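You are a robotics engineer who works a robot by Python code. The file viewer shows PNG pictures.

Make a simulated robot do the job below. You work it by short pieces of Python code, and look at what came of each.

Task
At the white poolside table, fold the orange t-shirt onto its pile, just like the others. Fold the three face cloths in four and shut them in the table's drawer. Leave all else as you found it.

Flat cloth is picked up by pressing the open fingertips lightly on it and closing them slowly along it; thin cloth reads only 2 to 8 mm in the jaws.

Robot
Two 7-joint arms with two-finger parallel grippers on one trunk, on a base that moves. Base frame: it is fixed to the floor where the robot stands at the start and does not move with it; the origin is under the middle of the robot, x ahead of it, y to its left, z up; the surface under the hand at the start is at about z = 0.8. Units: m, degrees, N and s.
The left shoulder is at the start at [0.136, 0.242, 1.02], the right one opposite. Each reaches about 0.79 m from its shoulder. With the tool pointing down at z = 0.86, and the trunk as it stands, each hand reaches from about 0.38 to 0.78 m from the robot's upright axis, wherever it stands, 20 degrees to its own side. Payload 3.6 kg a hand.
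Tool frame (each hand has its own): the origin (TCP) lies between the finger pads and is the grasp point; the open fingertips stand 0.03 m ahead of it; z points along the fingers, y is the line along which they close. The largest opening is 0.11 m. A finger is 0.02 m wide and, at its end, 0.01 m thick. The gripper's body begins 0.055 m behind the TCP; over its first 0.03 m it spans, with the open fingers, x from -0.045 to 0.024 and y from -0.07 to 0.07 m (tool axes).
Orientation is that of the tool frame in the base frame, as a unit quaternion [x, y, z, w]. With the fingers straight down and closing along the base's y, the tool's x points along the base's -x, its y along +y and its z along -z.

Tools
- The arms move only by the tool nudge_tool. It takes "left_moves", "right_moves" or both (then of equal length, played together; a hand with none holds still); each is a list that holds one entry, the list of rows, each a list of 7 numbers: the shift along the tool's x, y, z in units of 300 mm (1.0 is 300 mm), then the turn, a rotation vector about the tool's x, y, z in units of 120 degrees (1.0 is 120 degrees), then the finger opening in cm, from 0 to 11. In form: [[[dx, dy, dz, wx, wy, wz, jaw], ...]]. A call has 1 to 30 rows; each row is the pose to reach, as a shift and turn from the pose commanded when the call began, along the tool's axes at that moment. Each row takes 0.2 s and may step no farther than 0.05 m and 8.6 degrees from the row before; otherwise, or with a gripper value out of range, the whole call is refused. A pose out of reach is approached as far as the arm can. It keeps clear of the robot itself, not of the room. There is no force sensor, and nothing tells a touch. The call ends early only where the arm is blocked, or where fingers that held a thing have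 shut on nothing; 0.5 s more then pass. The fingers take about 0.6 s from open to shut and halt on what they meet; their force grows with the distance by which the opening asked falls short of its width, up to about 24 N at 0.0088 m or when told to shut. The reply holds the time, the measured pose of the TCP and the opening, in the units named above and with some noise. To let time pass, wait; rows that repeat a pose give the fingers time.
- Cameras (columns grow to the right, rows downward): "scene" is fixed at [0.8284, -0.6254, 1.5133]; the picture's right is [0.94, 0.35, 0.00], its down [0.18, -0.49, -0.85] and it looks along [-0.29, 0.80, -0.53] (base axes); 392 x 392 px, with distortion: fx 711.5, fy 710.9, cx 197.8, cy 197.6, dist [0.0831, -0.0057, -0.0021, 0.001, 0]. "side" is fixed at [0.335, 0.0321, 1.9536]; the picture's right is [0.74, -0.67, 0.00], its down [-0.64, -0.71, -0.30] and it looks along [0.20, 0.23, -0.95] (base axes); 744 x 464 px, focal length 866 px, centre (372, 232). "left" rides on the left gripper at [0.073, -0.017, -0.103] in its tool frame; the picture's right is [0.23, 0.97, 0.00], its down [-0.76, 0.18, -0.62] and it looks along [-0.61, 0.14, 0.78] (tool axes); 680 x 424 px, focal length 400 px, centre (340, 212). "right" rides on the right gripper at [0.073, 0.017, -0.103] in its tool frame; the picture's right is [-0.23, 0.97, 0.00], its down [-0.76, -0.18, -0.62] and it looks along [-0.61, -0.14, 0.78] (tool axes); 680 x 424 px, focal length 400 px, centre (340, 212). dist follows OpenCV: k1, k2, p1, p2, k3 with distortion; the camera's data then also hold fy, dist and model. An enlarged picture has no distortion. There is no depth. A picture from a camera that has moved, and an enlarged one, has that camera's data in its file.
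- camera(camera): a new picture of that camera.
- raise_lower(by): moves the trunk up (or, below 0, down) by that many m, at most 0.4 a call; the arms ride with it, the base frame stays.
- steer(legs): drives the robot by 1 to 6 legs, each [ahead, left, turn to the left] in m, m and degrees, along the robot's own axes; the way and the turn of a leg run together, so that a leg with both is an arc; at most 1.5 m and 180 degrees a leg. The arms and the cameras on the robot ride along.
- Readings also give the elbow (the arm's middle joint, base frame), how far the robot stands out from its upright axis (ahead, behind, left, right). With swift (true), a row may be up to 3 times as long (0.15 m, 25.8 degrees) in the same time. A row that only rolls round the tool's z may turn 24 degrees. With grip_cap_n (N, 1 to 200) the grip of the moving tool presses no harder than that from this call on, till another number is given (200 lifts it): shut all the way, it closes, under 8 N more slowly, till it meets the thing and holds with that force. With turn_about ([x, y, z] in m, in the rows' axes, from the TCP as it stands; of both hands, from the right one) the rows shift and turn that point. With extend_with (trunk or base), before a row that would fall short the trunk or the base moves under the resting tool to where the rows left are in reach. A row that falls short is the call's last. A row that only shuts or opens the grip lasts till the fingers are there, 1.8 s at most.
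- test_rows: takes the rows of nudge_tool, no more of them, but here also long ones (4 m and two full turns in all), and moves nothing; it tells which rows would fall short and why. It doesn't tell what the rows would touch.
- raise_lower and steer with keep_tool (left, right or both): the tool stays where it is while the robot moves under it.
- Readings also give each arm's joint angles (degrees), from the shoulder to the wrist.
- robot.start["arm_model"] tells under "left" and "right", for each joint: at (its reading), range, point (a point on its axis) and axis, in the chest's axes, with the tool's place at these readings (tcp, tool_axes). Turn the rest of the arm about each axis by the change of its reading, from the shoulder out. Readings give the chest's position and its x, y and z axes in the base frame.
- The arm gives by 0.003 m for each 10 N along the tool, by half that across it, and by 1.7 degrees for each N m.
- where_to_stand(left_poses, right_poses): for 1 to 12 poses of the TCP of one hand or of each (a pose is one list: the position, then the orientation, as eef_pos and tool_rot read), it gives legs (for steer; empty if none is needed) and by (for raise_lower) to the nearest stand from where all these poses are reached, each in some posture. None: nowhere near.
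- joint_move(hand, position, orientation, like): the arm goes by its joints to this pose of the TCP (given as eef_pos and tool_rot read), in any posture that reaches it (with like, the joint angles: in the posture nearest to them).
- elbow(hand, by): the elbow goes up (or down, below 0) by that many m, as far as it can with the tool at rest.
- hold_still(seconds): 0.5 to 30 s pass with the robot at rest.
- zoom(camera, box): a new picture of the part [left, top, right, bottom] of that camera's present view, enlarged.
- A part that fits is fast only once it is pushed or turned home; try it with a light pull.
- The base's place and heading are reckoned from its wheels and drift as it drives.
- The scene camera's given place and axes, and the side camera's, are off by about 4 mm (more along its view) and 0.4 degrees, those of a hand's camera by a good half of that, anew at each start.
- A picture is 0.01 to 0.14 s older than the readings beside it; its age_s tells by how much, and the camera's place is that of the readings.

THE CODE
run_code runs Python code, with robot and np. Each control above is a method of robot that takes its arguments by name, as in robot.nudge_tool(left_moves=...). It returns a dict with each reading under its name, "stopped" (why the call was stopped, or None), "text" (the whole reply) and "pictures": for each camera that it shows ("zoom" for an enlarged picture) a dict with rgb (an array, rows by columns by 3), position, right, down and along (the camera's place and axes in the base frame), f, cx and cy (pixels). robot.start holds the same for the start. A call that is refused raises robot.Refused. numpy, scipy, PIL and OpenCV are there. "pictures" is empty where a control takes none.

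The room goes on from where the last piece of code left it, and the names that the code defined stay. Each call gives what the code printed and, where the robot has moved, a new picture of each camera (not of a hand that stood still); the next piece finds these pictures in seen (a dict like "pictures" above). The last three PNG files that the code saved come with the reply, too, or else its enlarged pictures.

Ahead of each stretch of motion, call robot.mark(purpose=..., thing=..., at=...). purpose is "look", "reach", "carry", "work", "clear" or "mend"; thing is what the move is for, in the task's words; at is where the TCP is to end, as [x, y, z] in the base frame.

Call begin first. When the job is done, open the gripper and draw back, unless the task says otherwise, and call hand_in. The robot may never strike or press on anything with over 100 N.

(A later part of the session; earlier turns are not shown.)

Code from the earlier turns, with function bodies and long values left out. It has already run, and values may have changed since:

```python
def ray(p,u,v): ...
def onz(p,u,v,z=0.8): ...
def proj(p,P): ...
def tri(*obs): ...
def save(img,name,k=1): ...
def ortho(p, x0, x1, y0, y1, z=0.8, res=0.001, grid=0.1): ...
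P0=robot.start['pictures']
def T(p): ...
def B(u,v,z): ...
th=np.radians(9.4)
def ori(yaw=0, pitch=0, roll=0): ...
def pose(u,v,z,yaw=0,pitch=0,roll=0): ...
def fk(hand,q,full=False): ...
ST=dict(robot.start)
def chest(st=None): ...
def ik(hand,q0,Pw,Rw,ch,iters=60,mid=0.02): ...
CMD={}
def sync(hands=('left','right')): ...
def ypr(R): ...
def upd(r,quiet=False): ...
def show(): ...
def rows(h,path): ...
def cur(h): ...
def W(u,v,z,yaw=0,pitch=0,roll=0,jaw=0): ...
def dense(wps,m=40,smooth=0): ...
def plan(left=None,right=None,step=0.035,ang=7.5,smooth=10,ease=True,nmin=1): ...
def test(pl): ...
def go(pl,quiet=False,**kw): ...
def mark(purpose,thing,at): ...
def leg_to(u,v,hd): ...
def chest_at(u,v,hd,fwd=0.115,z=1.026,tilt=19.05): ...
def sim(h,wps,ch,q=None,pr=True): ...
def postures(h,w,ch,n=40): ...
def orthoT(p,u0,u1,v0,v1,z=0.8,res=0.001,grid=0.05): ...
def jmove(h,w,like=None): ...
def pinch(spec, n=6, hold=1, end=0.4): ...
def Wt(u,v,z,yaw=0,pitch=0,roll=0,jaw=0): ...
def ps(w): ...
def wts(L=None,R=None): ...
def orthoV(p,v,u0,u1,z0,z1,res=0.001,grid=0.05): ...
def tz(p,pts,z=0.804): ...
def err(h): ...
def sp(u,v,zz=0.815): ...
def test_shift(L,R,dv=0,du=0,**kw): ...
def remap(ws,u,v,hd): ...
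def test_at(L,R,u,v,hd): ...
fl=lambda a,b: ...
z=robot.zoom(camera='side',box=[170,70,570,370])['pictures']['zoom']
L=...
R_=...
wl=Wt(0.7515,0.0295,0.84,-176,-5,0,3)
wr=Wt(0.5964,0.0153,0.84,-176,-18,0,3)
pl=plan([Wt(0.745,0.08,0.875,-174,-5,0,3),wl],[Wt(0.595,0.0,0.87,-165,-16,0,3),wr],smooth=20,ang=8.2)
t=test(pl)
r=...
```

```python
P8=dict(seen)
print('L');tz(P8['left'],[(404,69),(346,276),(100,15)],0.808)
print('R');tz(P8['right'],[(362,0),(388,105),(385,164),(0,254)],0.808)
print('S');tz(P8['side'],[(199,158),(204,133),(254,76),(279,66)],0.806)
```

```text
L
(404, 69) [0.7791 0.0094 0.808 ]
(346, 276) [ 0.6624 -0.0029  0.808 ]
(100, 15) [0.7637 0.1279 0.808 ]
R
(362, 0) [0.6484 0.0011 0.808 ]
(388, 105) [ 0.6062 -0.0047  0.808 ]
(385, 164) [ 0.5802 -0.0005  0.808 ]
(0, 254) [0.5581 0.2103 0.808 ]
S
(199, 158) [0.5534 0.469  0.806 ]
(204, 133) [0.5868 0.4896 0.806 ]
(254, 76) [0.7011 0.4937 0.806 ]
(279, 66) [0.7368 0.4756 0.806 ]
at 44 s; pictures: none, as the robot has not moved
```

```python
wl=Wt(0.759,0.0325,0.806,-175,-5,0,3.5);wr=Wt(0.601,0.019,0.808,-175,-18,0,3.5)
mark('reach','orange t-shirt',wl[0])
r=go(plan([wl],[wr],step=0.012))
def zfix(h,want=1.6):
    e=err(h);return CMD[h][0][2]+(e-want)/1000
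if min(err('left'),err('right'))>0.7:
    yl=wl[1].apply([0,1,0])
    mark('work','orange t-shirt',wl[0]-0.012*yl)
    r=go(pinch({'left':(-yl,zfix('left')),'right':(-yl,zfix('right'))},n=5,hold=0,end=1.0))
```

```text
left uvz [0.7562 0.0325 0.8374] ypr [-174.9   -4.8   -0.2] gap 0.0335 err [-0.2  0.3  1.5] q [97.8, -2.7, -64.9, 53.8, 105.5, -126.4, -68.7]
right uvz [0.592  0.0186 0.8378] ypr [-175.1  -17.8   -0.2] gap 0.0335 err [0.2 0.4 1.3] q [108.8, 25.6, -90.3, 118.8, -140.2, 103.7, 45.0]
base uv [0.1132 0.1638] hd -11.5 chest [0.2266 0.1382 1.0271] t 45.6
left uvz [0.7552 0.0457 0.8371] ypr [-174.9   -4.8   -0.3] gap 0.004 err [-0.1  0.9  1.3] q [97.1, 0.4, -65.0, 58.2, 107.1, -127.6, -66.7]
right uvz [0.5902 0.0305 0.8376] ypr [-175.   -18.2   -0.1] gap 0.0086 err [-0.5 -0.1  1.4] q [108.9, 23.5, -90.4, 118.4, -140.9, 104.3, 46.4]
base uv [0.1132 0.1638] hd -11.4 chest [0.2266 0.1382 1.027 ] t 51.7
at 52 s; pictures: scene, right, left, side
```

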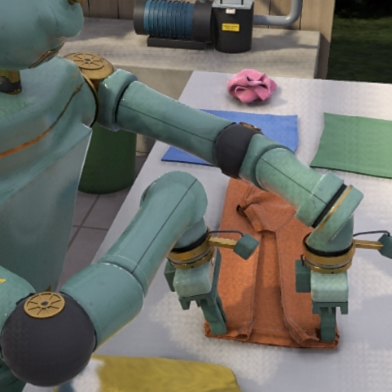

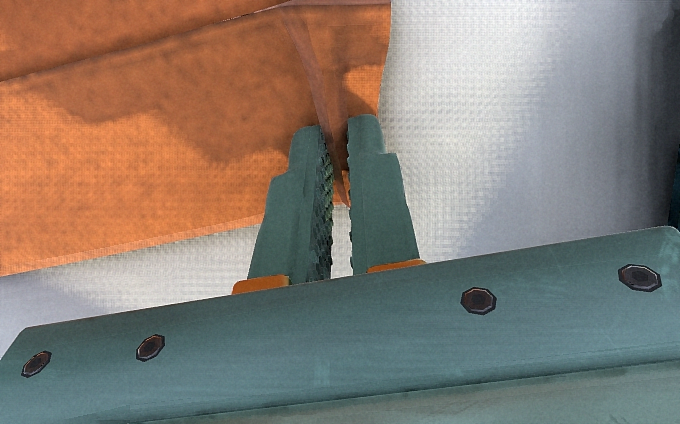

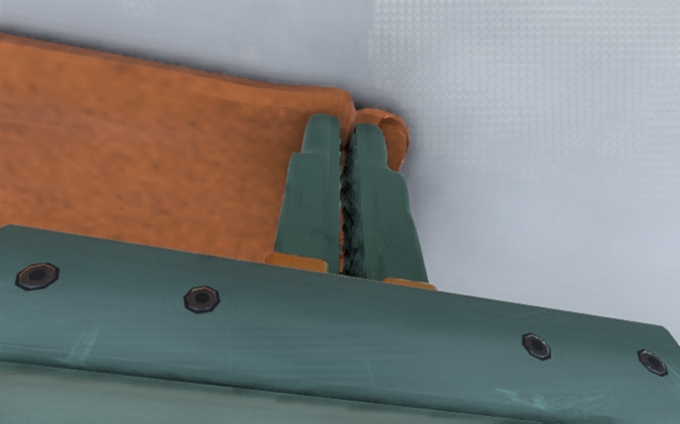

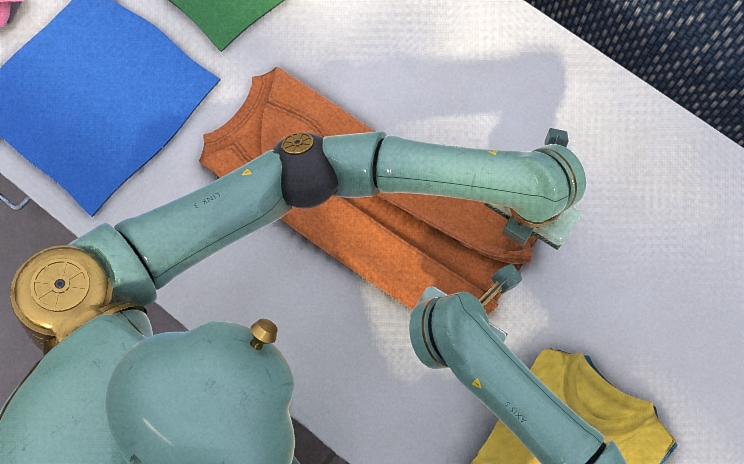

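```python
def tip(h):
    p,R=CMD[h];return T(p+R.apply([0,0,0.03]))
a_=np.array([-0.068,0.9977]);tl=tip('left');tr=tip('right');print(tl,tr)
def al(t,s): return t[0]+a_[0]*s,t[1]+a_[1]*s
L=[Wt(*al(tl,0.02),0.845,-175,-5,0),Wt(*al(tl,0.08),0.90,-175,-5,-8)]
R_=[Wt(*al(tr,0.02),0.847,-175,-18,0),Wt(*al(tr,0.08),0.902,-175,-18,-8)]
pl=plan(L,R_,step=0.028,smooth=20)
t=test(pl)
if 'short' not in t['text']:
    mark('work','orange t-shirt',Wt(*al(tl,0.395),0.83,-175,-5,-25)[0]);r=go(pl)
```

```text
[0.7579 0.045  0.8059] [0.5999 0.0315 0.8077]
n 6 every row is in reach
left uvz [0.7488 0.129  0.9298] ypr [-175.2   -5.2   -7.9] gap 0.004 err [-0.7  0.3  0.2] q [102.8, 19.3, -61.5, 80.1, 125.8, -133.9, -58.5]
right uvz [0.5841 0.1147 0.9297] ypr [-174.8  -18.    -8.2] gap 0.0083 err [-0.9  0.1 -0.6] q [124.3, 3.3, -87.6, 104.5, -133.0, 118.1, 45.5]
base uv [0.1132 0.1637] hd -11.5 chest [0.2272 0.1381 1.027 ] t 53.4
at 53 s; pictures: scene, right, left, side
```

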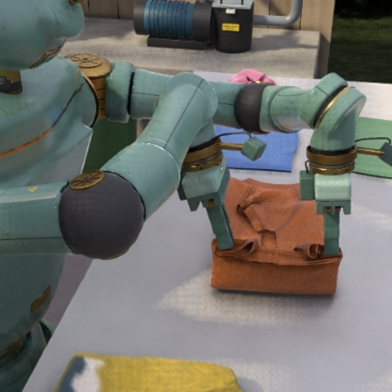

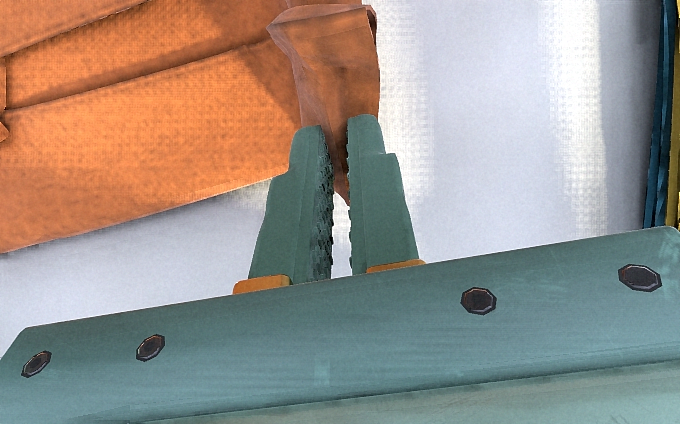

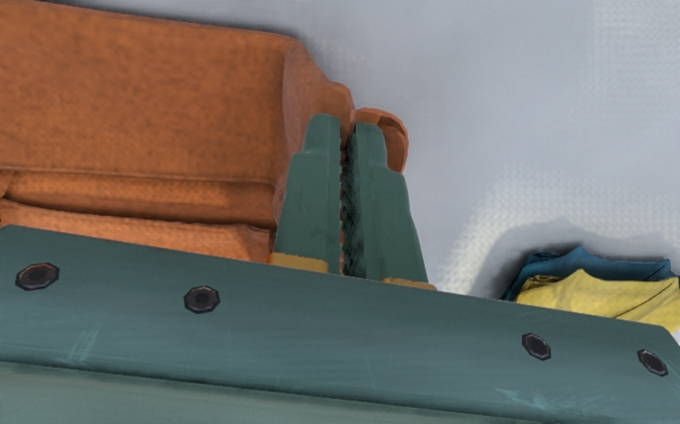

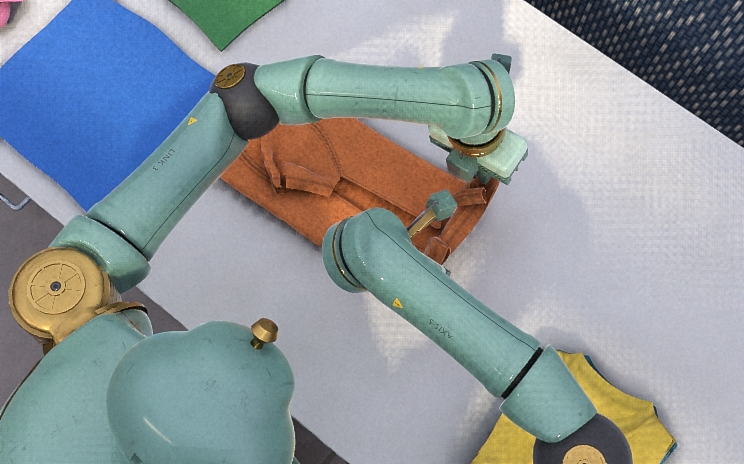

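```python
def base_uv():
    b=ST['robot x, y, heading'];t=T(np.array([b[0],b[1],0]));return t[0],t[1],b[2]-np.degrees(th)
def drive(u,v,hd,**kw):
    b0=np.array(ST['robot x, y, heading']);r=upd(robot.steer(legs=[leg_to(u,v,hd)],**kw),True);sync();show();return r
bu,bv,hd=base_uv()
r=drive(bu+a_[0]*0.26,bv+a_[1]*0.26,hd)
```

```text
left uvz [0.7318 0.3841 0.9297] ypr [-175.1   -5.    -7.9] gap 0.004 err [0. 0. 0.] q [102.8, 19.2, -61.5, 79.9, 125.8, -134.0, -58.6]
right uvz [0.5666 0.3699 0.93  ] ypr [-174.7  -18.    -8.2] gap 0.0083 err [0. 0. 0.] q [124.3, 3.3, -87.6, 104.6, -132.9, 118.1, 45.5]
base uv [0.095 0.414] hd -11.5 chest [0.2095 0.3926 1.0272] t 56.2
at 56 s; pictures: scene, right, left, side
```

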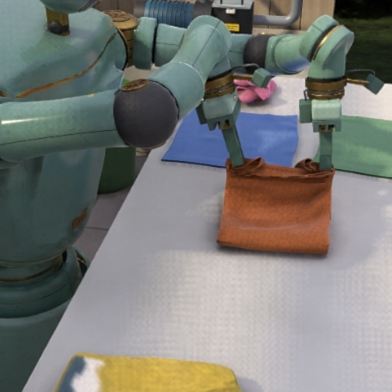

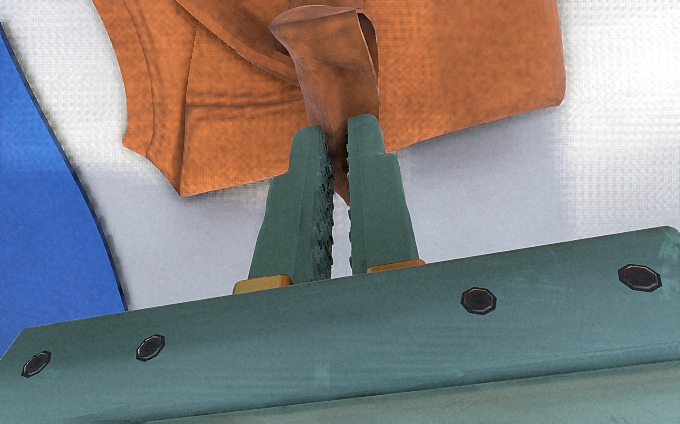

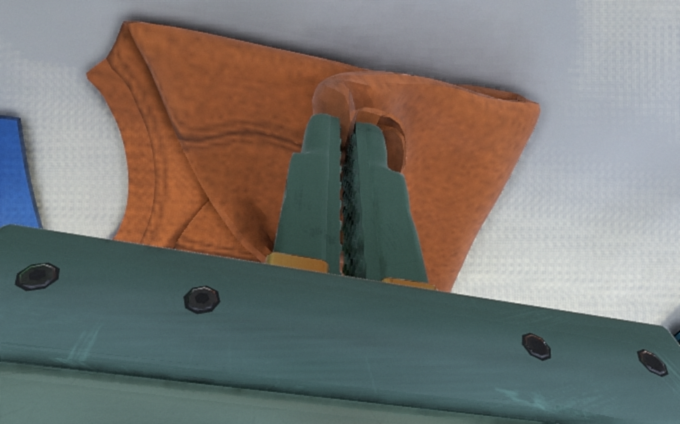

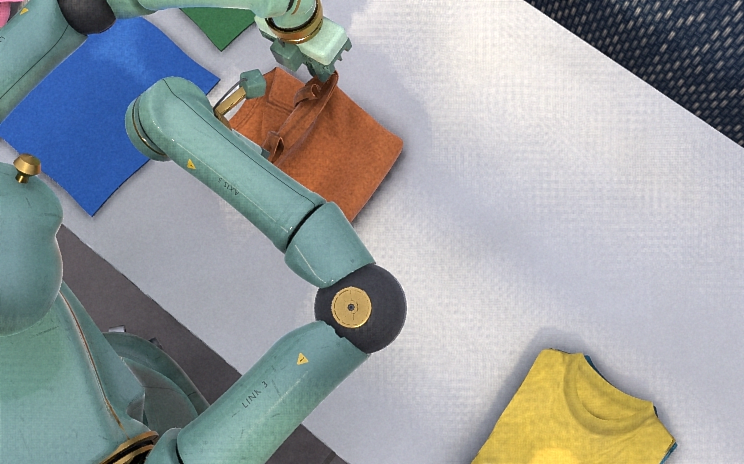

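```python
P9=dict(seen)
print('L');tz(P9['left'],[(127,20),(87,74),(20,118),(400,72)],0.806);tz(P9['left'],[(539,103)],0.82)
print('R');tz(P9['right'],[(181,196),(123,143),(270,178)],0.806);tz(P9['right'],[(563,105)],0.82)
print('S');tz(P9['side'],[(279,66),(220,78)],0.806);tz(P9['side'],[(403,141),(354,222)],0.82)
zp=robot.zoom(camera='side',box=[460,320,700,464])['pictures']['zoom']
save(orthoT(zp,0.38,0.72,-0.32,-0.03,0.826,0.0005,0.02),'a.png')
R0=P0['right'];save(orthoT(R0,0.38,0.72,-0.32,-0.03,0.826,0.0005,0.02),'b.png')
save(orthoT(P9['scene'],0.38,0.72,-0.32,-0.03,0.826,0.0005,0.02),'c.png')
```

```text
L
(127, 20) [0.736  0.4761 0.806 ]
(87, 74) [0.704  0.4944 0.806 ]
(20, 118) [0.671  0.5273 0.806 ]
(400, 72) [0.7485 0.3315 0.806 ]
(539, 103) [0.7565 0.2451 0.82  ]
R
(181, 196) [0.5474 0.4667 0.806 ]
(123, 143) [0.5853 0.4901 0.806 ]
(270, 178) [0.5485 0.4098 0.806 ]
(563, 105) [0.5631 0.2322 0.82  ]
S
(279, 66) [0.7368 0.4756 0.806 ]
(220, 78) [0.6672 0.5306 0.806 ]
(403, 141) [0.7517 0.2543 0.82  ]
(354, 222) [0.6139 0.2321 0.82  ]
at 56 s; pictures: a.png, b.png, c.png
```

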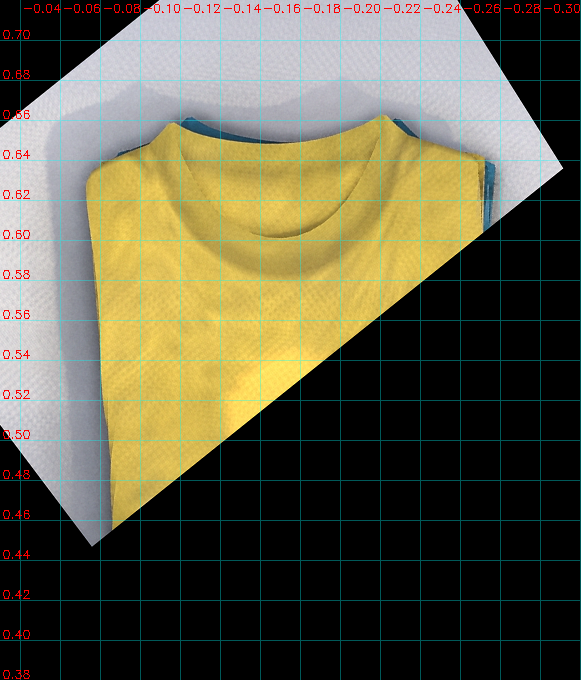

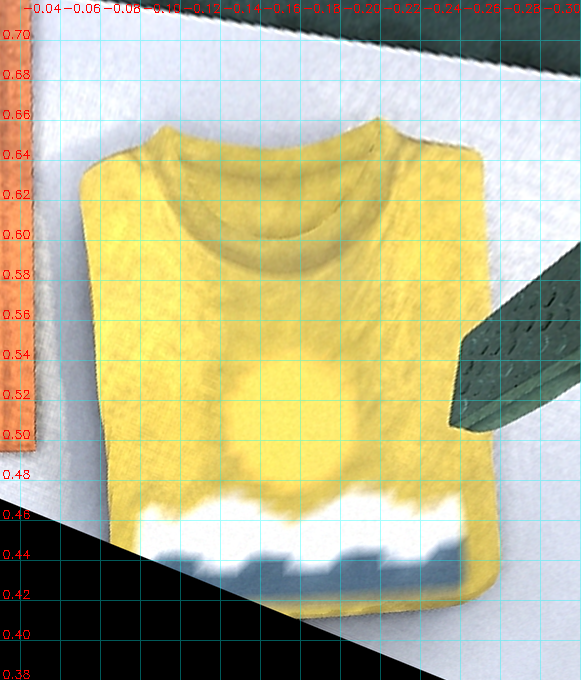

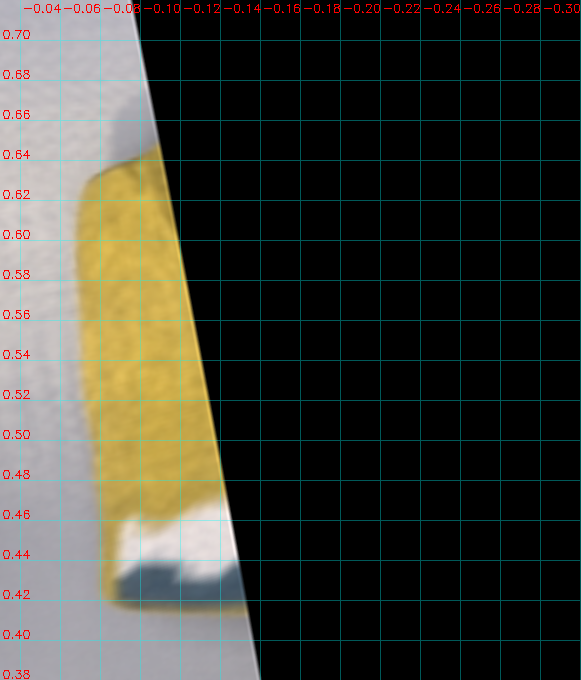

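```python
L=[Wt(0.727,0.418,0.865,-176,-5,-18),Wt(0.722,0.440,0.827,-176,-5,-25)]
R_=[Wt(0.571,0.404,0.867,-176,-18,-18),Wt(0.568,0.427,0.829,-176,-18,-25)]
pl=plan(L,R_,step=0.022,smooth=20)
t=test(pl)
if 'short' not in t['text']:
    mark('work','orange t-shirt',L[-1][0]);r=go(pl)
```

```text
n 6 every row is in reach
left uvz [0.7185 0.4524 0.8543] ypr [-176.    -5.2  -25. ] gap 0.004 err [-0.2 -0.1  0.2] q [76.8, 34.9, -42.6, 99.6, 111.2, -115.6, -77.9]
right uvz [0.559  0.4386 0.8551] ypr [-176.1  -18.3  -24.7] gap 0.0079 err [ 0.3 -0.5  0.2] q [123.7, -21.1, -101.6, 84.6, -135.3, 123.5, 48.9]
base uv [0.095 0.414] hd -11.5 chest [0.2096 0.3923 1.0272] t 57.8
at 58 s; pictures: scene, right, left, side
```

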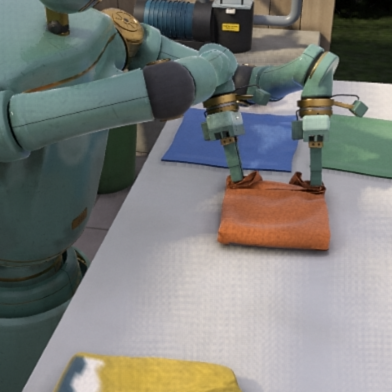

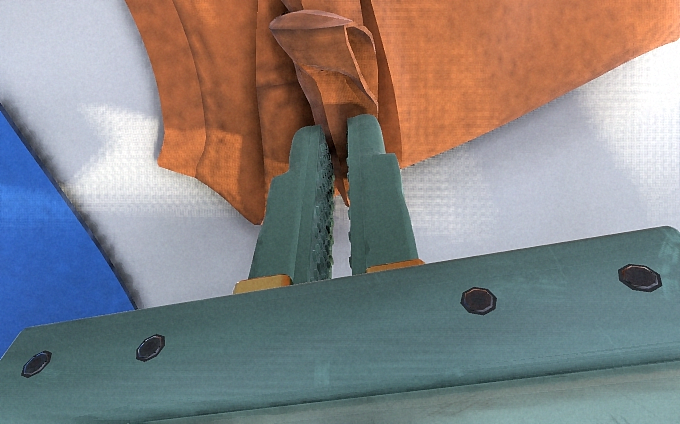

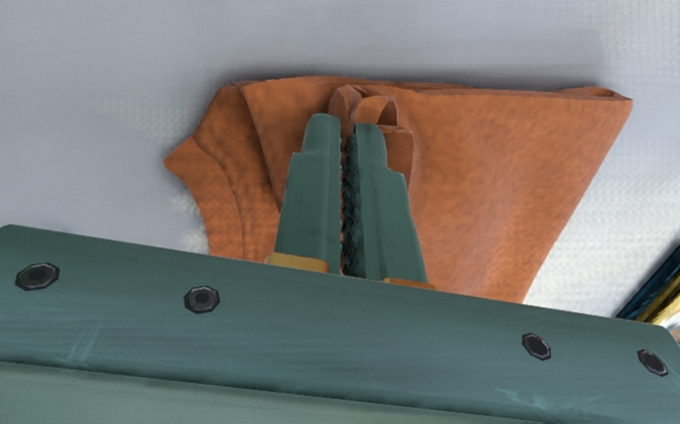

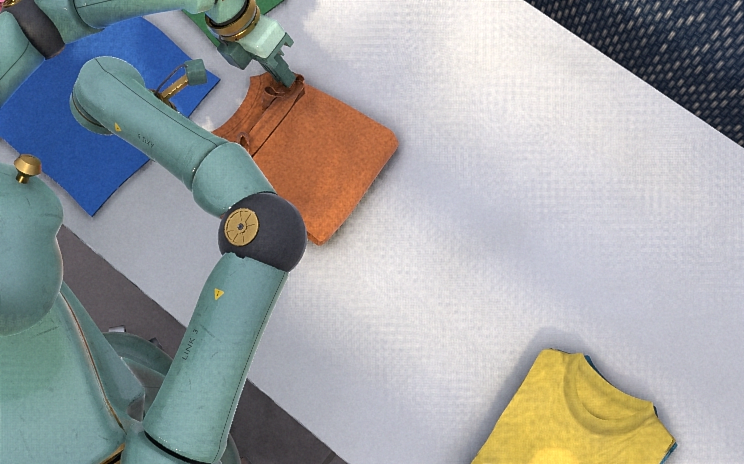

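```python
P10=dict(seen)
z=robot.zoom(camera='side',box=[170,50,490,250])['pictures']['zoom']
save(orthoT(z,0.5,0.8,0.18,0.56,0.815,0.0004,0.02),'a.png')
print('L');tz(P10['left'],[(163,160),(222,87)],0.806);tz(P10['left'],[(632,100)],0.82)
print('R');tz(P10['right'],[(158,164),(256,226)],0.806)
```

```text
L
(163, 160) [0.704  0.4974 0.806 ]
(222, 87) [0.7331 0.4791 0.806 ]
(632, 100) [0.7561 0.2498 0.82  ]
R
(158, 164) [0.5824 0.4913 0.806 ]
(256, 226) [0.5452 0.4655 0.806 ]
at 58 s; pictures: a.png
```

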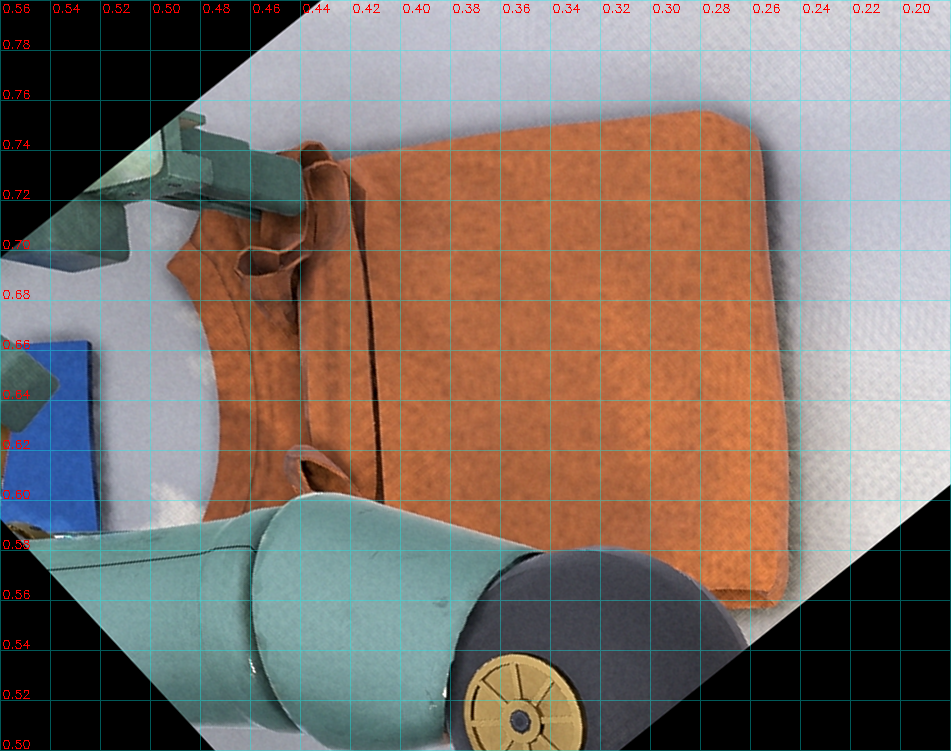

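```python
L=[Wt(0.721,0.452,0.830,-176,-5,-20,3.5),Wt(0.719,0.478,0.833,-176,-5,-8,3.5),Wt(0.72,0.48,0.872,-176,-5,0,3.5),Wt(0.728,0.36,0.885,-176,-5,6,4.5),Wt(0.732,0.268,0.86,-176,-5,12,5)]
R_=[Wt(0.567,0.439,0.832,-176,-18,-20,3.5),Wt(0.565,0.465,0.835,-176,-18,-8,3.5),Wt(0.567,0.467,0.874,-176,-18,0,3.5),Wt(0.58,0.35,0.887,-176,-18,6,4.5),Wt(0.589,0.258,0.862,-176,-18,12,5)]
pl=plan(L,R_,step=0.028,smooth=10)
t=test(pl)
if 'short' not in t['text']:
    k=6
    mark('clear','orange t-shirt',pl['left'][k-1][0]);r=go({h:p[:k] for h,p in pl.items()},True)
    mark('reach','orange t-shirt',L[-1][0]);r=go({h:p[k:] for h,p in pl.items()})
```

```text
n 13 every row is in reach
left uvz [0.73   0.2615 0.8893] ypr [-176.    -4.9   12.2] gap 0.05 err [ 0.1 -0.1  0.1] q [111.5, -22.0, -71.4, 20.0, 112.3, -133.5, -75.8]
right uvz [0.5804 0.2506 0.8898] ypr [-176.2  -18.4   11.8] gap 0.05 err [ 0.  -0.6 -0.1] q [106.1, 35.0, -77.7, 119.8, -130.0, 99.5, 36.7]
base uv [0.0949 0.4141] hd -11.5 chest [0.2097 0.3921 1.0269] t 62.0
at 62 s; pictures: scene, right, left, side
```

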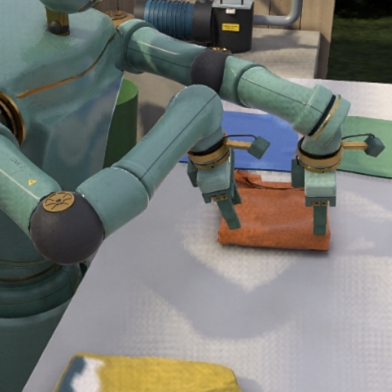

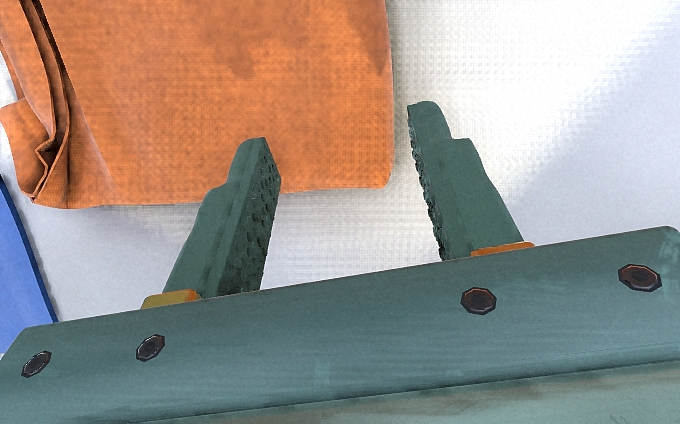

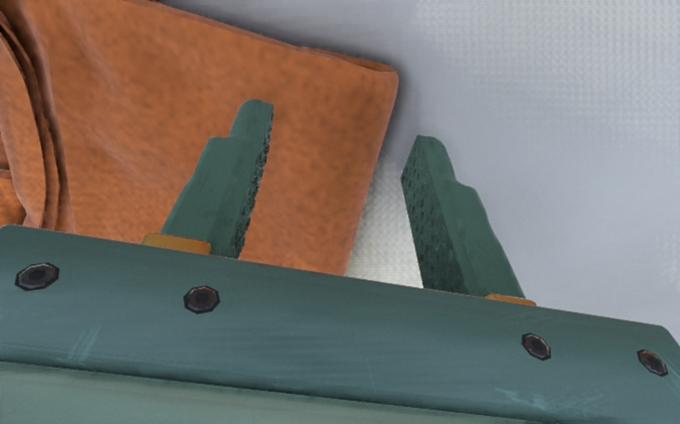

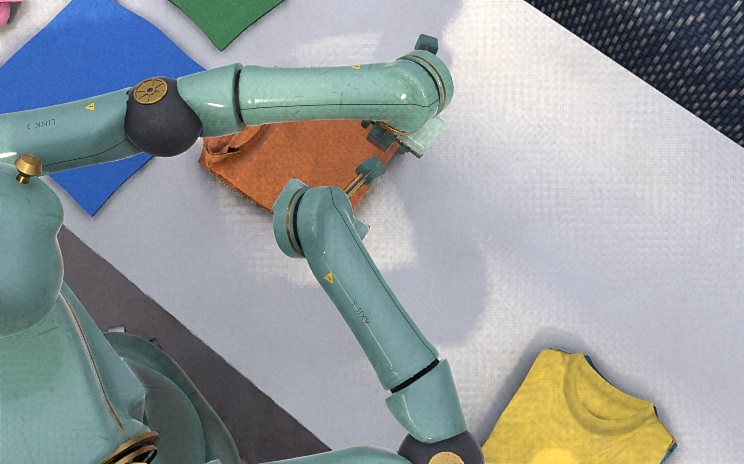

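```python
P11=dict(seen)
print('L');tz(P11['left'],[(398,76),(346,274),(300,47)],0.813)
print('R');tz(P11['right'],[(386,0),(393,100),(391,178),(385,187),(100,206)],0.813)
print(T(tri((P11['left'],397,71),(P10['left'],632,100))[0]))
z=robot.zoom(camera='right',box=[0,0,340,212])['pictures']['zoom']
```

```text
L
(398, 76) [0.7535 0.2558 0.813 ]
(346, 274) [0.6352 0.2403 0.813 ]
(300, 47) [0.7497 0.3016 0.813 ]
R
(386, 0) [0.6424 0.245  0.813 ]
(393, 100) [0.6006 0.2437 0.813 ]
(391, 178) [0.5627 0.2462 0.813 ]
(385, 187) [0.558  0.2495 0.813 ]
(100, 206) [0.5453 0.4364 0.813 ]
[0.7571 0.2572 0.8234]
at 62 s; pictures: 143_zoom.png
```

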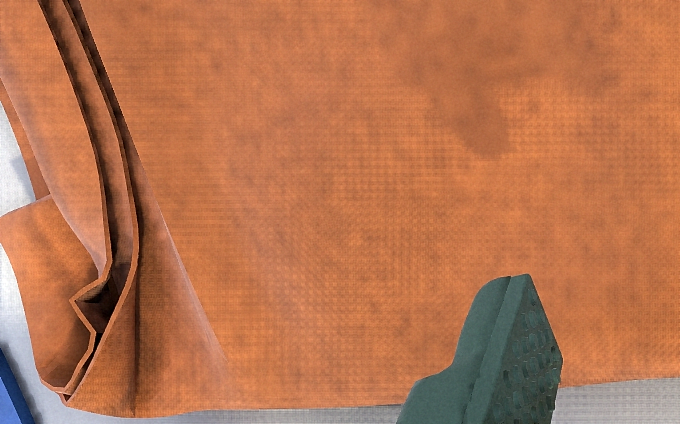

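```python
L=[Wt(0.730,0.262,0.813,-177,-12,12,4.2),Wt(0.730,0.275,0.815,-177,-12,20,1),Wt(0.72,0.30,0.93,-170,-10,5),Wt(0.69,0.33,1.06,-150,-5,-10),Wt(0.62,0.37,1.09,-120,0,-25),Wt(0.60,0.38,1.09,-100,0,-30)]
R_=[Wt(0.590,0.254,0.814,-177,-20,12,4.2),Wt(0.590,0.267,0.816,-177,-20,20,1),Wt(0.582,0.276,0.93,-170,-20,5),Wt(0.569,0.26,1.06,-150,-18,-10),Wt(0.55,0.249,1.09,-120,-18,-25),Wt(0.576,0.242,1.09,-100,-18,-30)]
test(plan(L,R_,smooth=0))
L2=[Wt(0.69,-0.096,1.09,-87,0,-30),Wt(0.55,-0.104,0.97,-87,0,-35),Wt(0.42,-0.111,0.85,-87,0,-40)]
R2=[Wt(0.697,-0.236,1.09,-87,-18,-30),Wt(0.557,-0.244,0.97,-87,-18,-35),Wt(0.427,-0.251,0.85,-87,-18,-40)]
print(wts(L2,R2))
for st in((-0.06,-0.18,0),(-0.08,-0.15,0),(-0.04,-0.15,0)): test_at(L2,R2,*st)
```

```text
n 19 every row is in reach
legs: [[0.15, -0.375, 0.0], [0.0, 0.0, -15.0]] by: 0.3
(-0.06, -0.18, 0) right hand would fall short: row 3 (row 3: joint 4, 5 at its end (1 is at the shoulder); short by 0.004 m and 0.0 degrees; the last pose is in reach with the trunk moved by 0.05 m; with extend_with the robot looks for a place from which the rows are in reach)
(-0.08, -0.15, 0) left hand would fall short: row 1 (row 1: the arm is stretched; short by 0.061 m and 20.0 degrees; another posture of the arm reaches the last pose; with extend_with the robot looks for a place from which the rows are in reach)
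(-0.04, -0.15, 0) right hand would fall short: row 3 (row 3: joint 4 at its end (1 is at the shoulder); short by 0.043 m and 1.0 degrees; the last pose is in reach with the trunk moved by 0.1 m; with extend_with the robot looks for a place from which the rows are in reach)
at 62 s; pictures: scene, side
```

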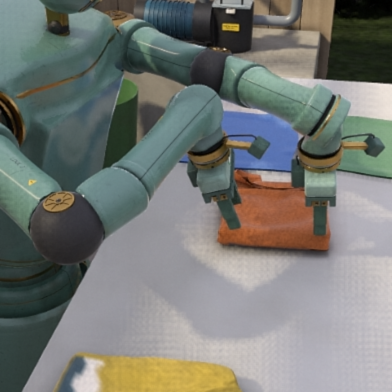

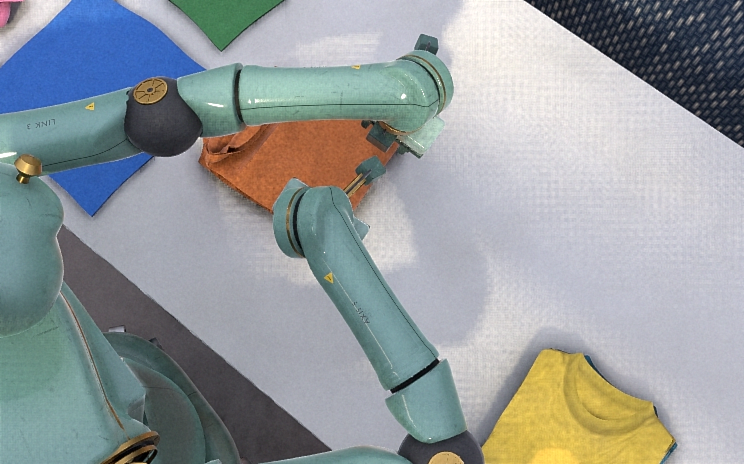

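```python
def Wf(u,v,z,yaw,pitch,roll,jaw,side=-1,geff=None):
    # pose from the pad-side tip edge of one finger (side -1: the finger at -y)
    R=ori(yaw,pitch,roll);g=(jaw if geff is None else geff)/200
    return (B(u,v,z)-R.apply([0,side*g,0.03]),R,jaw)
CL=(0.731,0.2835,0.8125);CR=(0.588,0.2750,0.8135)
wl=Wf(*CL,-177,-12,10,4.2);wr=Wf(*CR,-177,-20,10,4.2)
mark('reach','orange t-shirt',wl[0])
pl=plan([Wf(CL[0],CL[1],0.832,-177,-12,10,4.2),wl],[Wf(CR[0],CR[1],0.833,-177,-20,10,4.2),wr],step=0.014,smooth=10)
t=test(pl)
if 'short' not in t['text']: r=go(pl)
```

```text
n 5 every row is in reach
left uvz [0.7267 0.2567 0.8391] ypr [-176.9  -11.8   10.1] gap 0.0418 err [-0.3 -0.7  1.3] q [102.9, -12.8, -75.1, 43.4, 104.4, -127.2, -67.2]
right uvz [0.5805 0.2481 0.8387] ypr [-177.2  -19.8   10.3] gap 0.0418 err [ 0.  -0.6  0.9] q [100.8, 35.6, -82.1, 121.6, -138.1, 95.6, 40.9]
base uv [0.095 0.414] hd -11.5 chest [0.2093 0.3922 1.0271] t 63.4
at 63 s; pictures: scene, right, left, side
```

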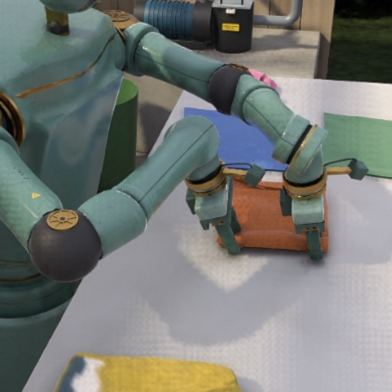

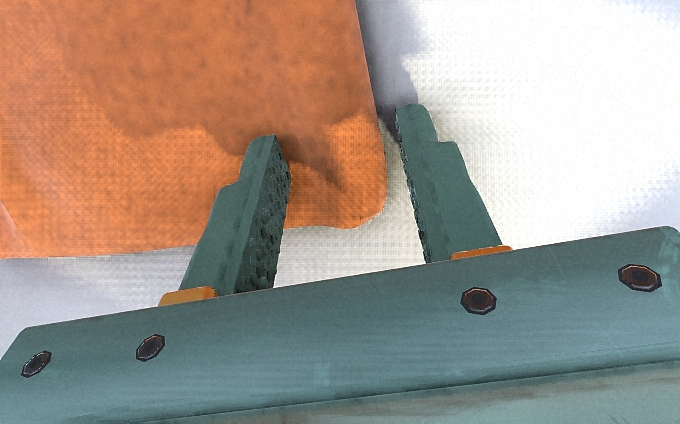

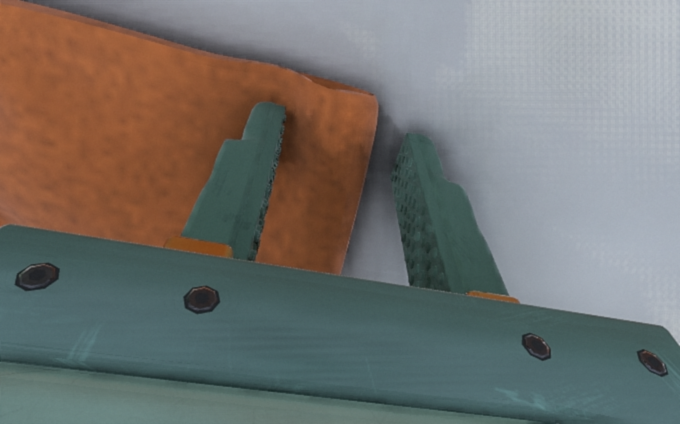

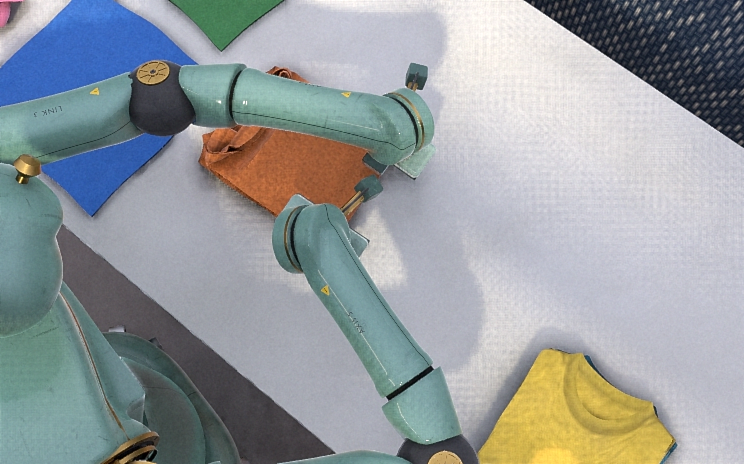

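```python
seq=[(3.5,11),(2.9,13),(2.3,15),(1.7,17),(0.9,18),(0,18)]
pl={'left':[Wf(CL[0],CL[1],CL[2]-0.0003,-177,-12,ro,j,geff=max(j,1.4)) for j,ro in seq],
    'right':[Wf(CR[0],CR[1],CR[2]-0.0006,-177,-20,ro,j,geff=max(j,1.4)) for j,ro in seq]}
pl['left'][-1]=Wf(CL[0],CL[1],CL[2],-177,-12,18,0,geff=1.3);pl['right'][-1]=Wf(CR[0],CR[1],CR[2],-177,-20,18,0,geff=1.3)
mark('work','orange t-shirt',pl['left'][-1][0]);r=go(pl)
```

```text
left uvz [0.7253 0.2671 0.8403] ypr [-176.8  -11.9   18. ] gap 0.0086 err [-1.  -0.6  1.9] q [104.2, -17.8, -77.1, 34.2, 106.6, -133.7, -66.2]
right uvz [0.5794 0.2585 0.8399] ypr [-177.1  -20.2   18.1] gap 0.0076 err [-0.3 -0.6  1.5] q [95.9, 37.6, -77.6, 121.8, -134.0, 88.9, 39.5]
base uv [0.095  0.4141] hd -11.5 chest [0.209  0.3924 1.027 ] t 65.1
at 65 s; pictures: scene, right, left, side
```

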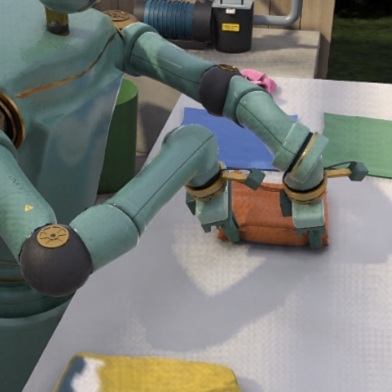

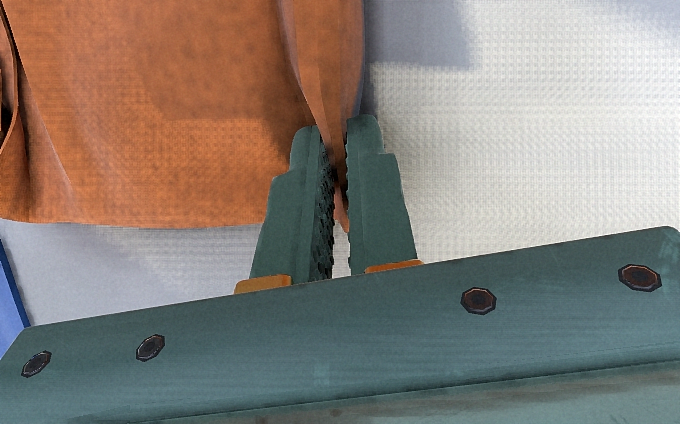

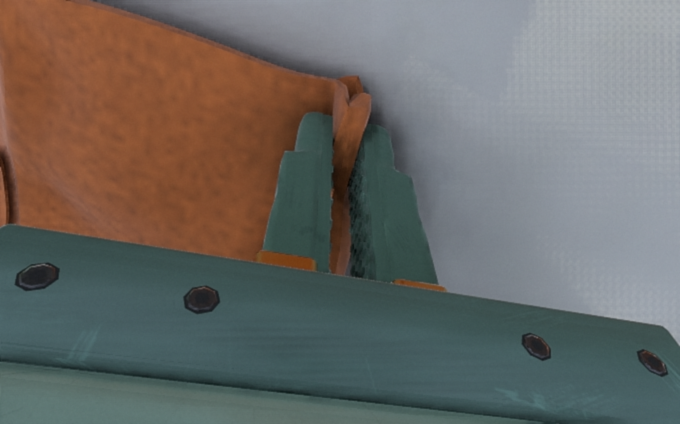

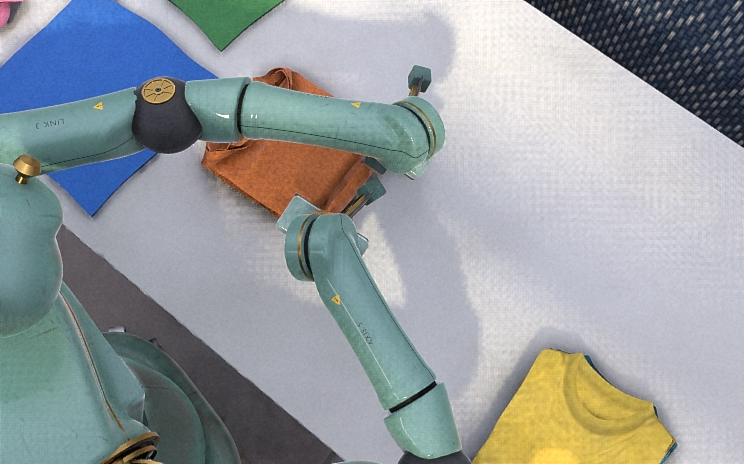

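```python
tl=tip('left');tr=tip('right');print(tl,tr);half=np.linalg.norm((tl-tr)[:2])/2;print(half)
def pair(u,v,z,phi,roll,pl_=0,pr_=-18,jaw=0,hw=None):
    hw=hw or half;c,s=np.cos(np.radians(phi)),np.sin(np.radians(phi))
    return Wt(u+hw*c,v+hw*s,z,phi-180,pl_,roll,jaw),Wt(u-hw*c,v-hw*s,z+0.001,phi-180,pr_,roll,jaw)
wp=[pair(0.658,0.29,0.87,3.3,12,-12,-20),pair(0.655,0.325,0.97,3.3,0,-10,-20),pair(0.66,0.34,1.06,10,-12,-8,-20),pair(0.70,0.325,1.098,35,-24,-4,-19),pair(0.765,0.30,1.10,60,-34,0,-18),pair(0.825,0.275,1.10,81.5,-40,0,-16)]
pl=plan([w[0] for w in wp],[w[1] for w in wp],step=0.028,smooth=20,ang=6)
t=test(pl)
if 'short' not in t['text']:
    mark('carry','orange t-shirt',B(0.42,-0.11,0.87));r=go(pl)
```

```text
[0.7317 0.2773 0.8105] [0.589  0.2689 0.8116]
0.07149151731119797
n 23 every row is in reach
left uvz [0.8161 0.3473 1.1231] ypr [-98.6  -0.2 -40.2] gap 0.0076 err [-0.4 -1.3  0.1] q [127.1, 8.1, -69.2, 58.6, 99.3, -115.1, -4.1]
right uvz [0.794  0.2004 1.1233] ypr [-98.5 -16.1 -40. ] gap 0.0068 err [-0.4 -0.5  0.2] q [135.1, 16.7, -87.6, 62.0, -116.1, 85.4, -62.9]
base uv [0.095 0.414] hd -11.5 chest [0.2096 0.3921 1.0267] t 70.2
at 70 s; pictures: scene, right, left, side
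```

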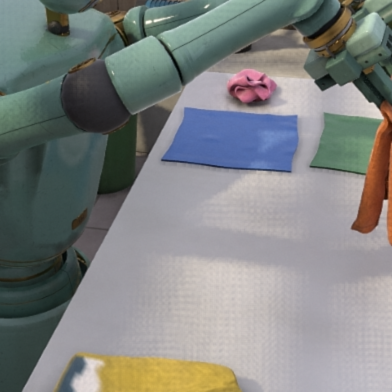

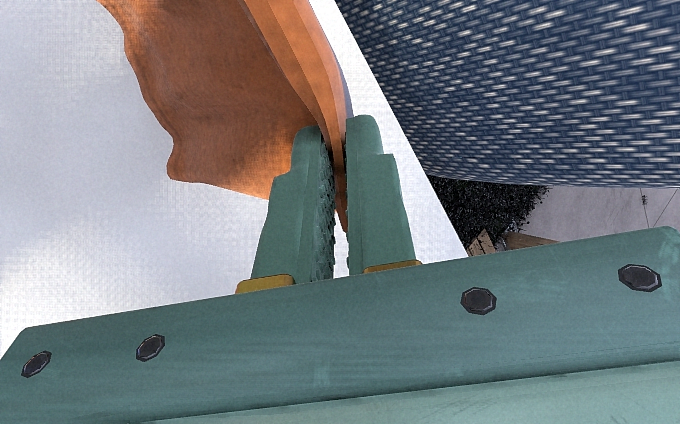

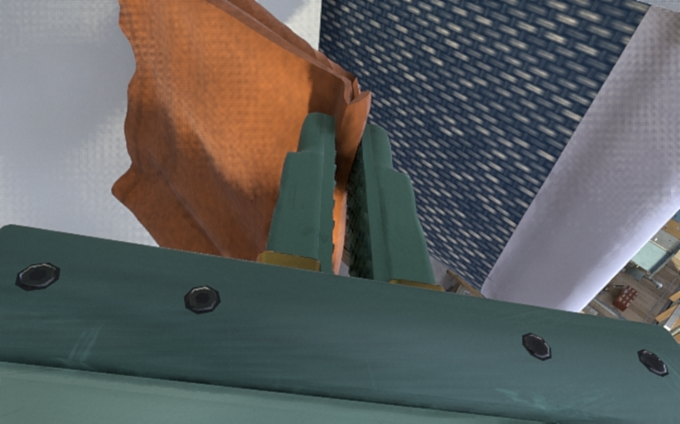

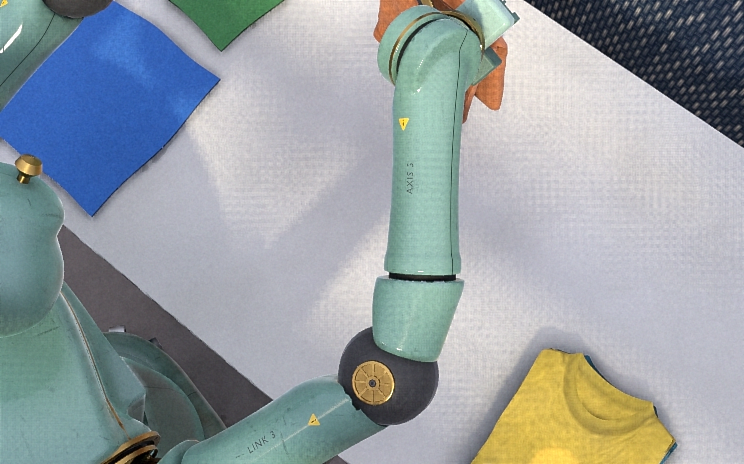

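```python
P12=dict(seen)
z=robot.zoom(camera='scene',box=[232,95,392,255])['pictures']['zoom']
save(orthoV(z,0.18,0.7,0.9,0.8,1.15,0.0005,0.02),'a.png')
zz=robot.zoom(camera='left',box=[60,0,420,260])['pictures']['zoom'];save(zz['rgb'],'b.png')
zz2=robot.zoom(camera='right',box=[60,0,420,260])['pictures']['zoom'];save(zz2['rgb'],'c.png')
print(T(tri((P12['left'],111,189),(P12['right'],167,176))[0]),tri((P12['left'],111,189),(P12['right'],167,176))[1])
print(T(tri((P12['scene'],351,228),(P12['right'],167,176))[0]),tri((P12['scene'],351,228),(P12['right'],167,176))[1])
```

```text
[0.7784 0.2036 0.9034] [0.0004570969898752319, 0.0004570969898748973]
[0.7778 0.2011 0.8865] [0.0016737791064707955, 0.0016737791064707032]
at 72 s; pictures: a.png, b.png, c.png
```

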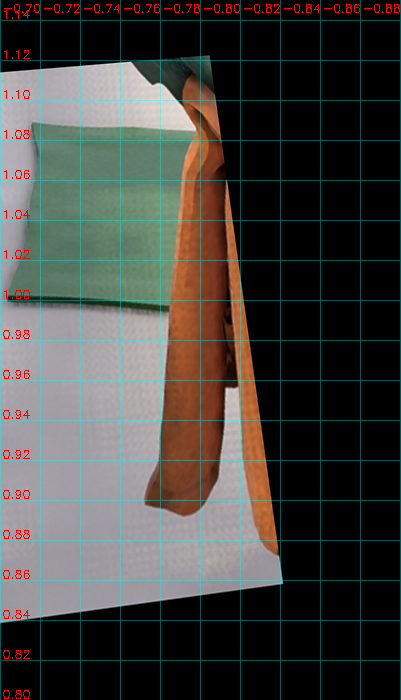

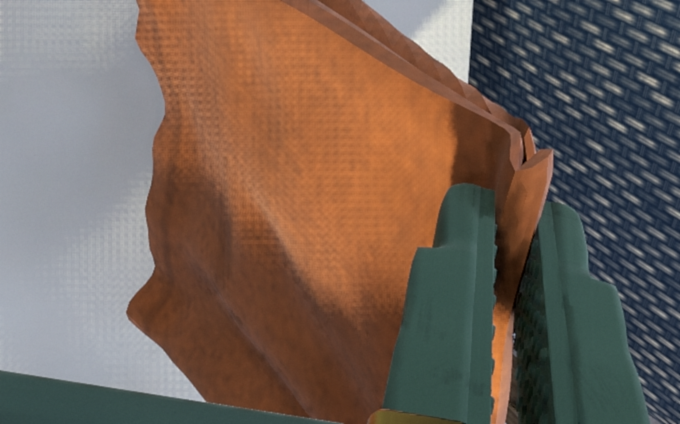

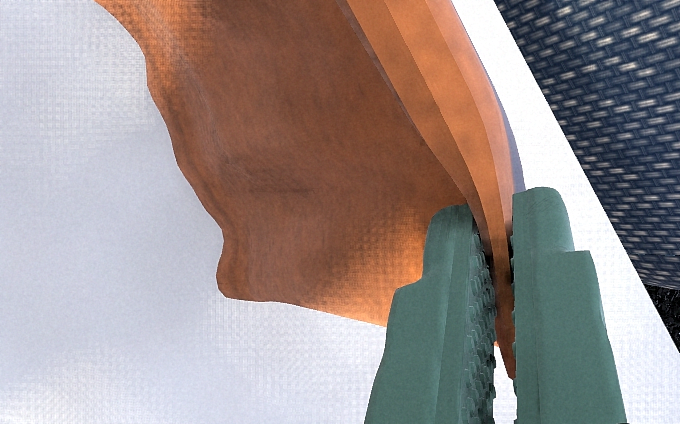

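```python
mark('carry','orange t-shirt',B(0.42,-0.11,0.87))
r=drive(-0.058,-0.178,0)
print(tip('left'),tip('right'))
```

```text
left uvz [ 0.6624 -0.1071  1.123 ] ypr [-88.1  -0.2 -40.2] gap 0.0072 err [0. 0. 0.] q [127.1, 8.2, -69.2, 58.7, 99.3, -115.1, -4.2]
right uvz [ 0.6683 -0.2558  1.1232] ypr [-87.9 -16.2 -40.1] gap 0.0068 err [0. 0. 0.] q [135.0, 16.7, -87.6, 62.0, -116.2, 85.3, -62.7]
base uv [-0.0607 -0.1782] hd -0.5 chest [ 0.0582 -0.1763  1.0267] t 75.5
[ 0.6818 -0.1064  1.1001] [ 0.6874 -0.2487  1.1012]
at 76 s; pictures: scene, right, left, side
```

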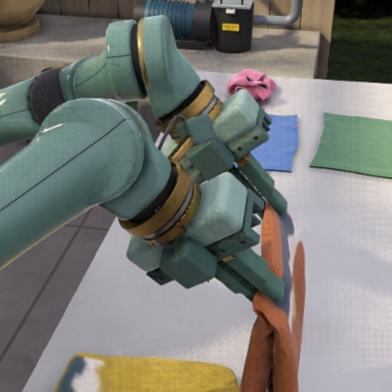

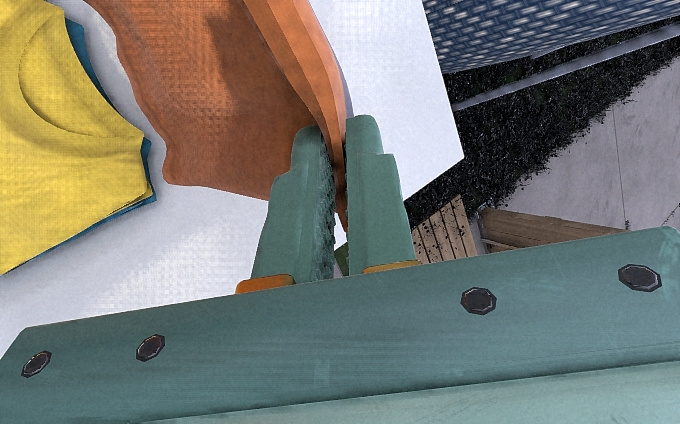

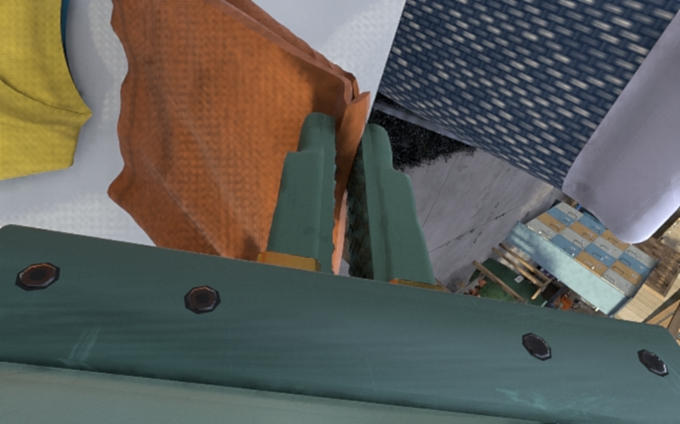

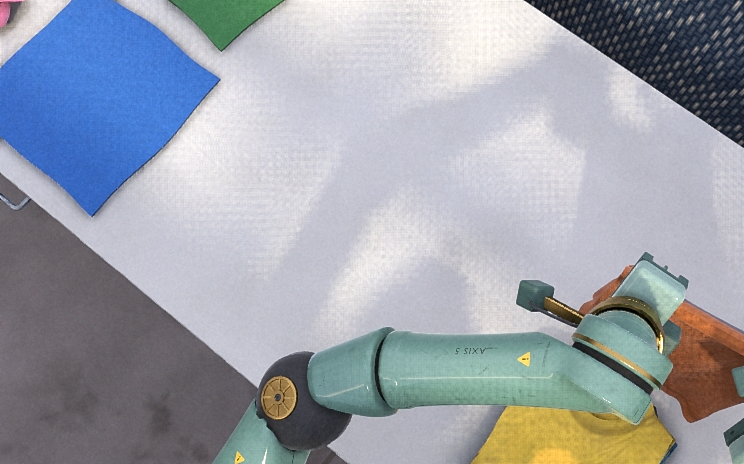

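```python
P13=dict(seen)
for n,a,b in(('collar tip R',(91,114),(144,136)),('shoulder R',(73,165),(151,193)),('hem R',(108,191),(164,180))):
    X,e=tri((P13['left'],*a),(P13['right'],*b));print(n,T(X),np.round(e,4))
save(orthoT(P13['right'],0.45,0.8,-0.35,-0.03,0.826,0.0005,0.02),'a.png')
save(orthoT(P13['left'],0.45,0.8,-0.35,-0.03,0.826,0.0005,0.02),'b.png')
```

```text
collar tip R [ 0.6603 -0.2249  0.8362] [0.0005 0.0005]
shoulder R [ 0.6405 -0.2706  0.8392] [0.0001 0.0001]
hem R [ 0.6495 -0.2568  0.9034] [0.0005 0.0005]
at 76 s; pictures: a.png, b.png
```

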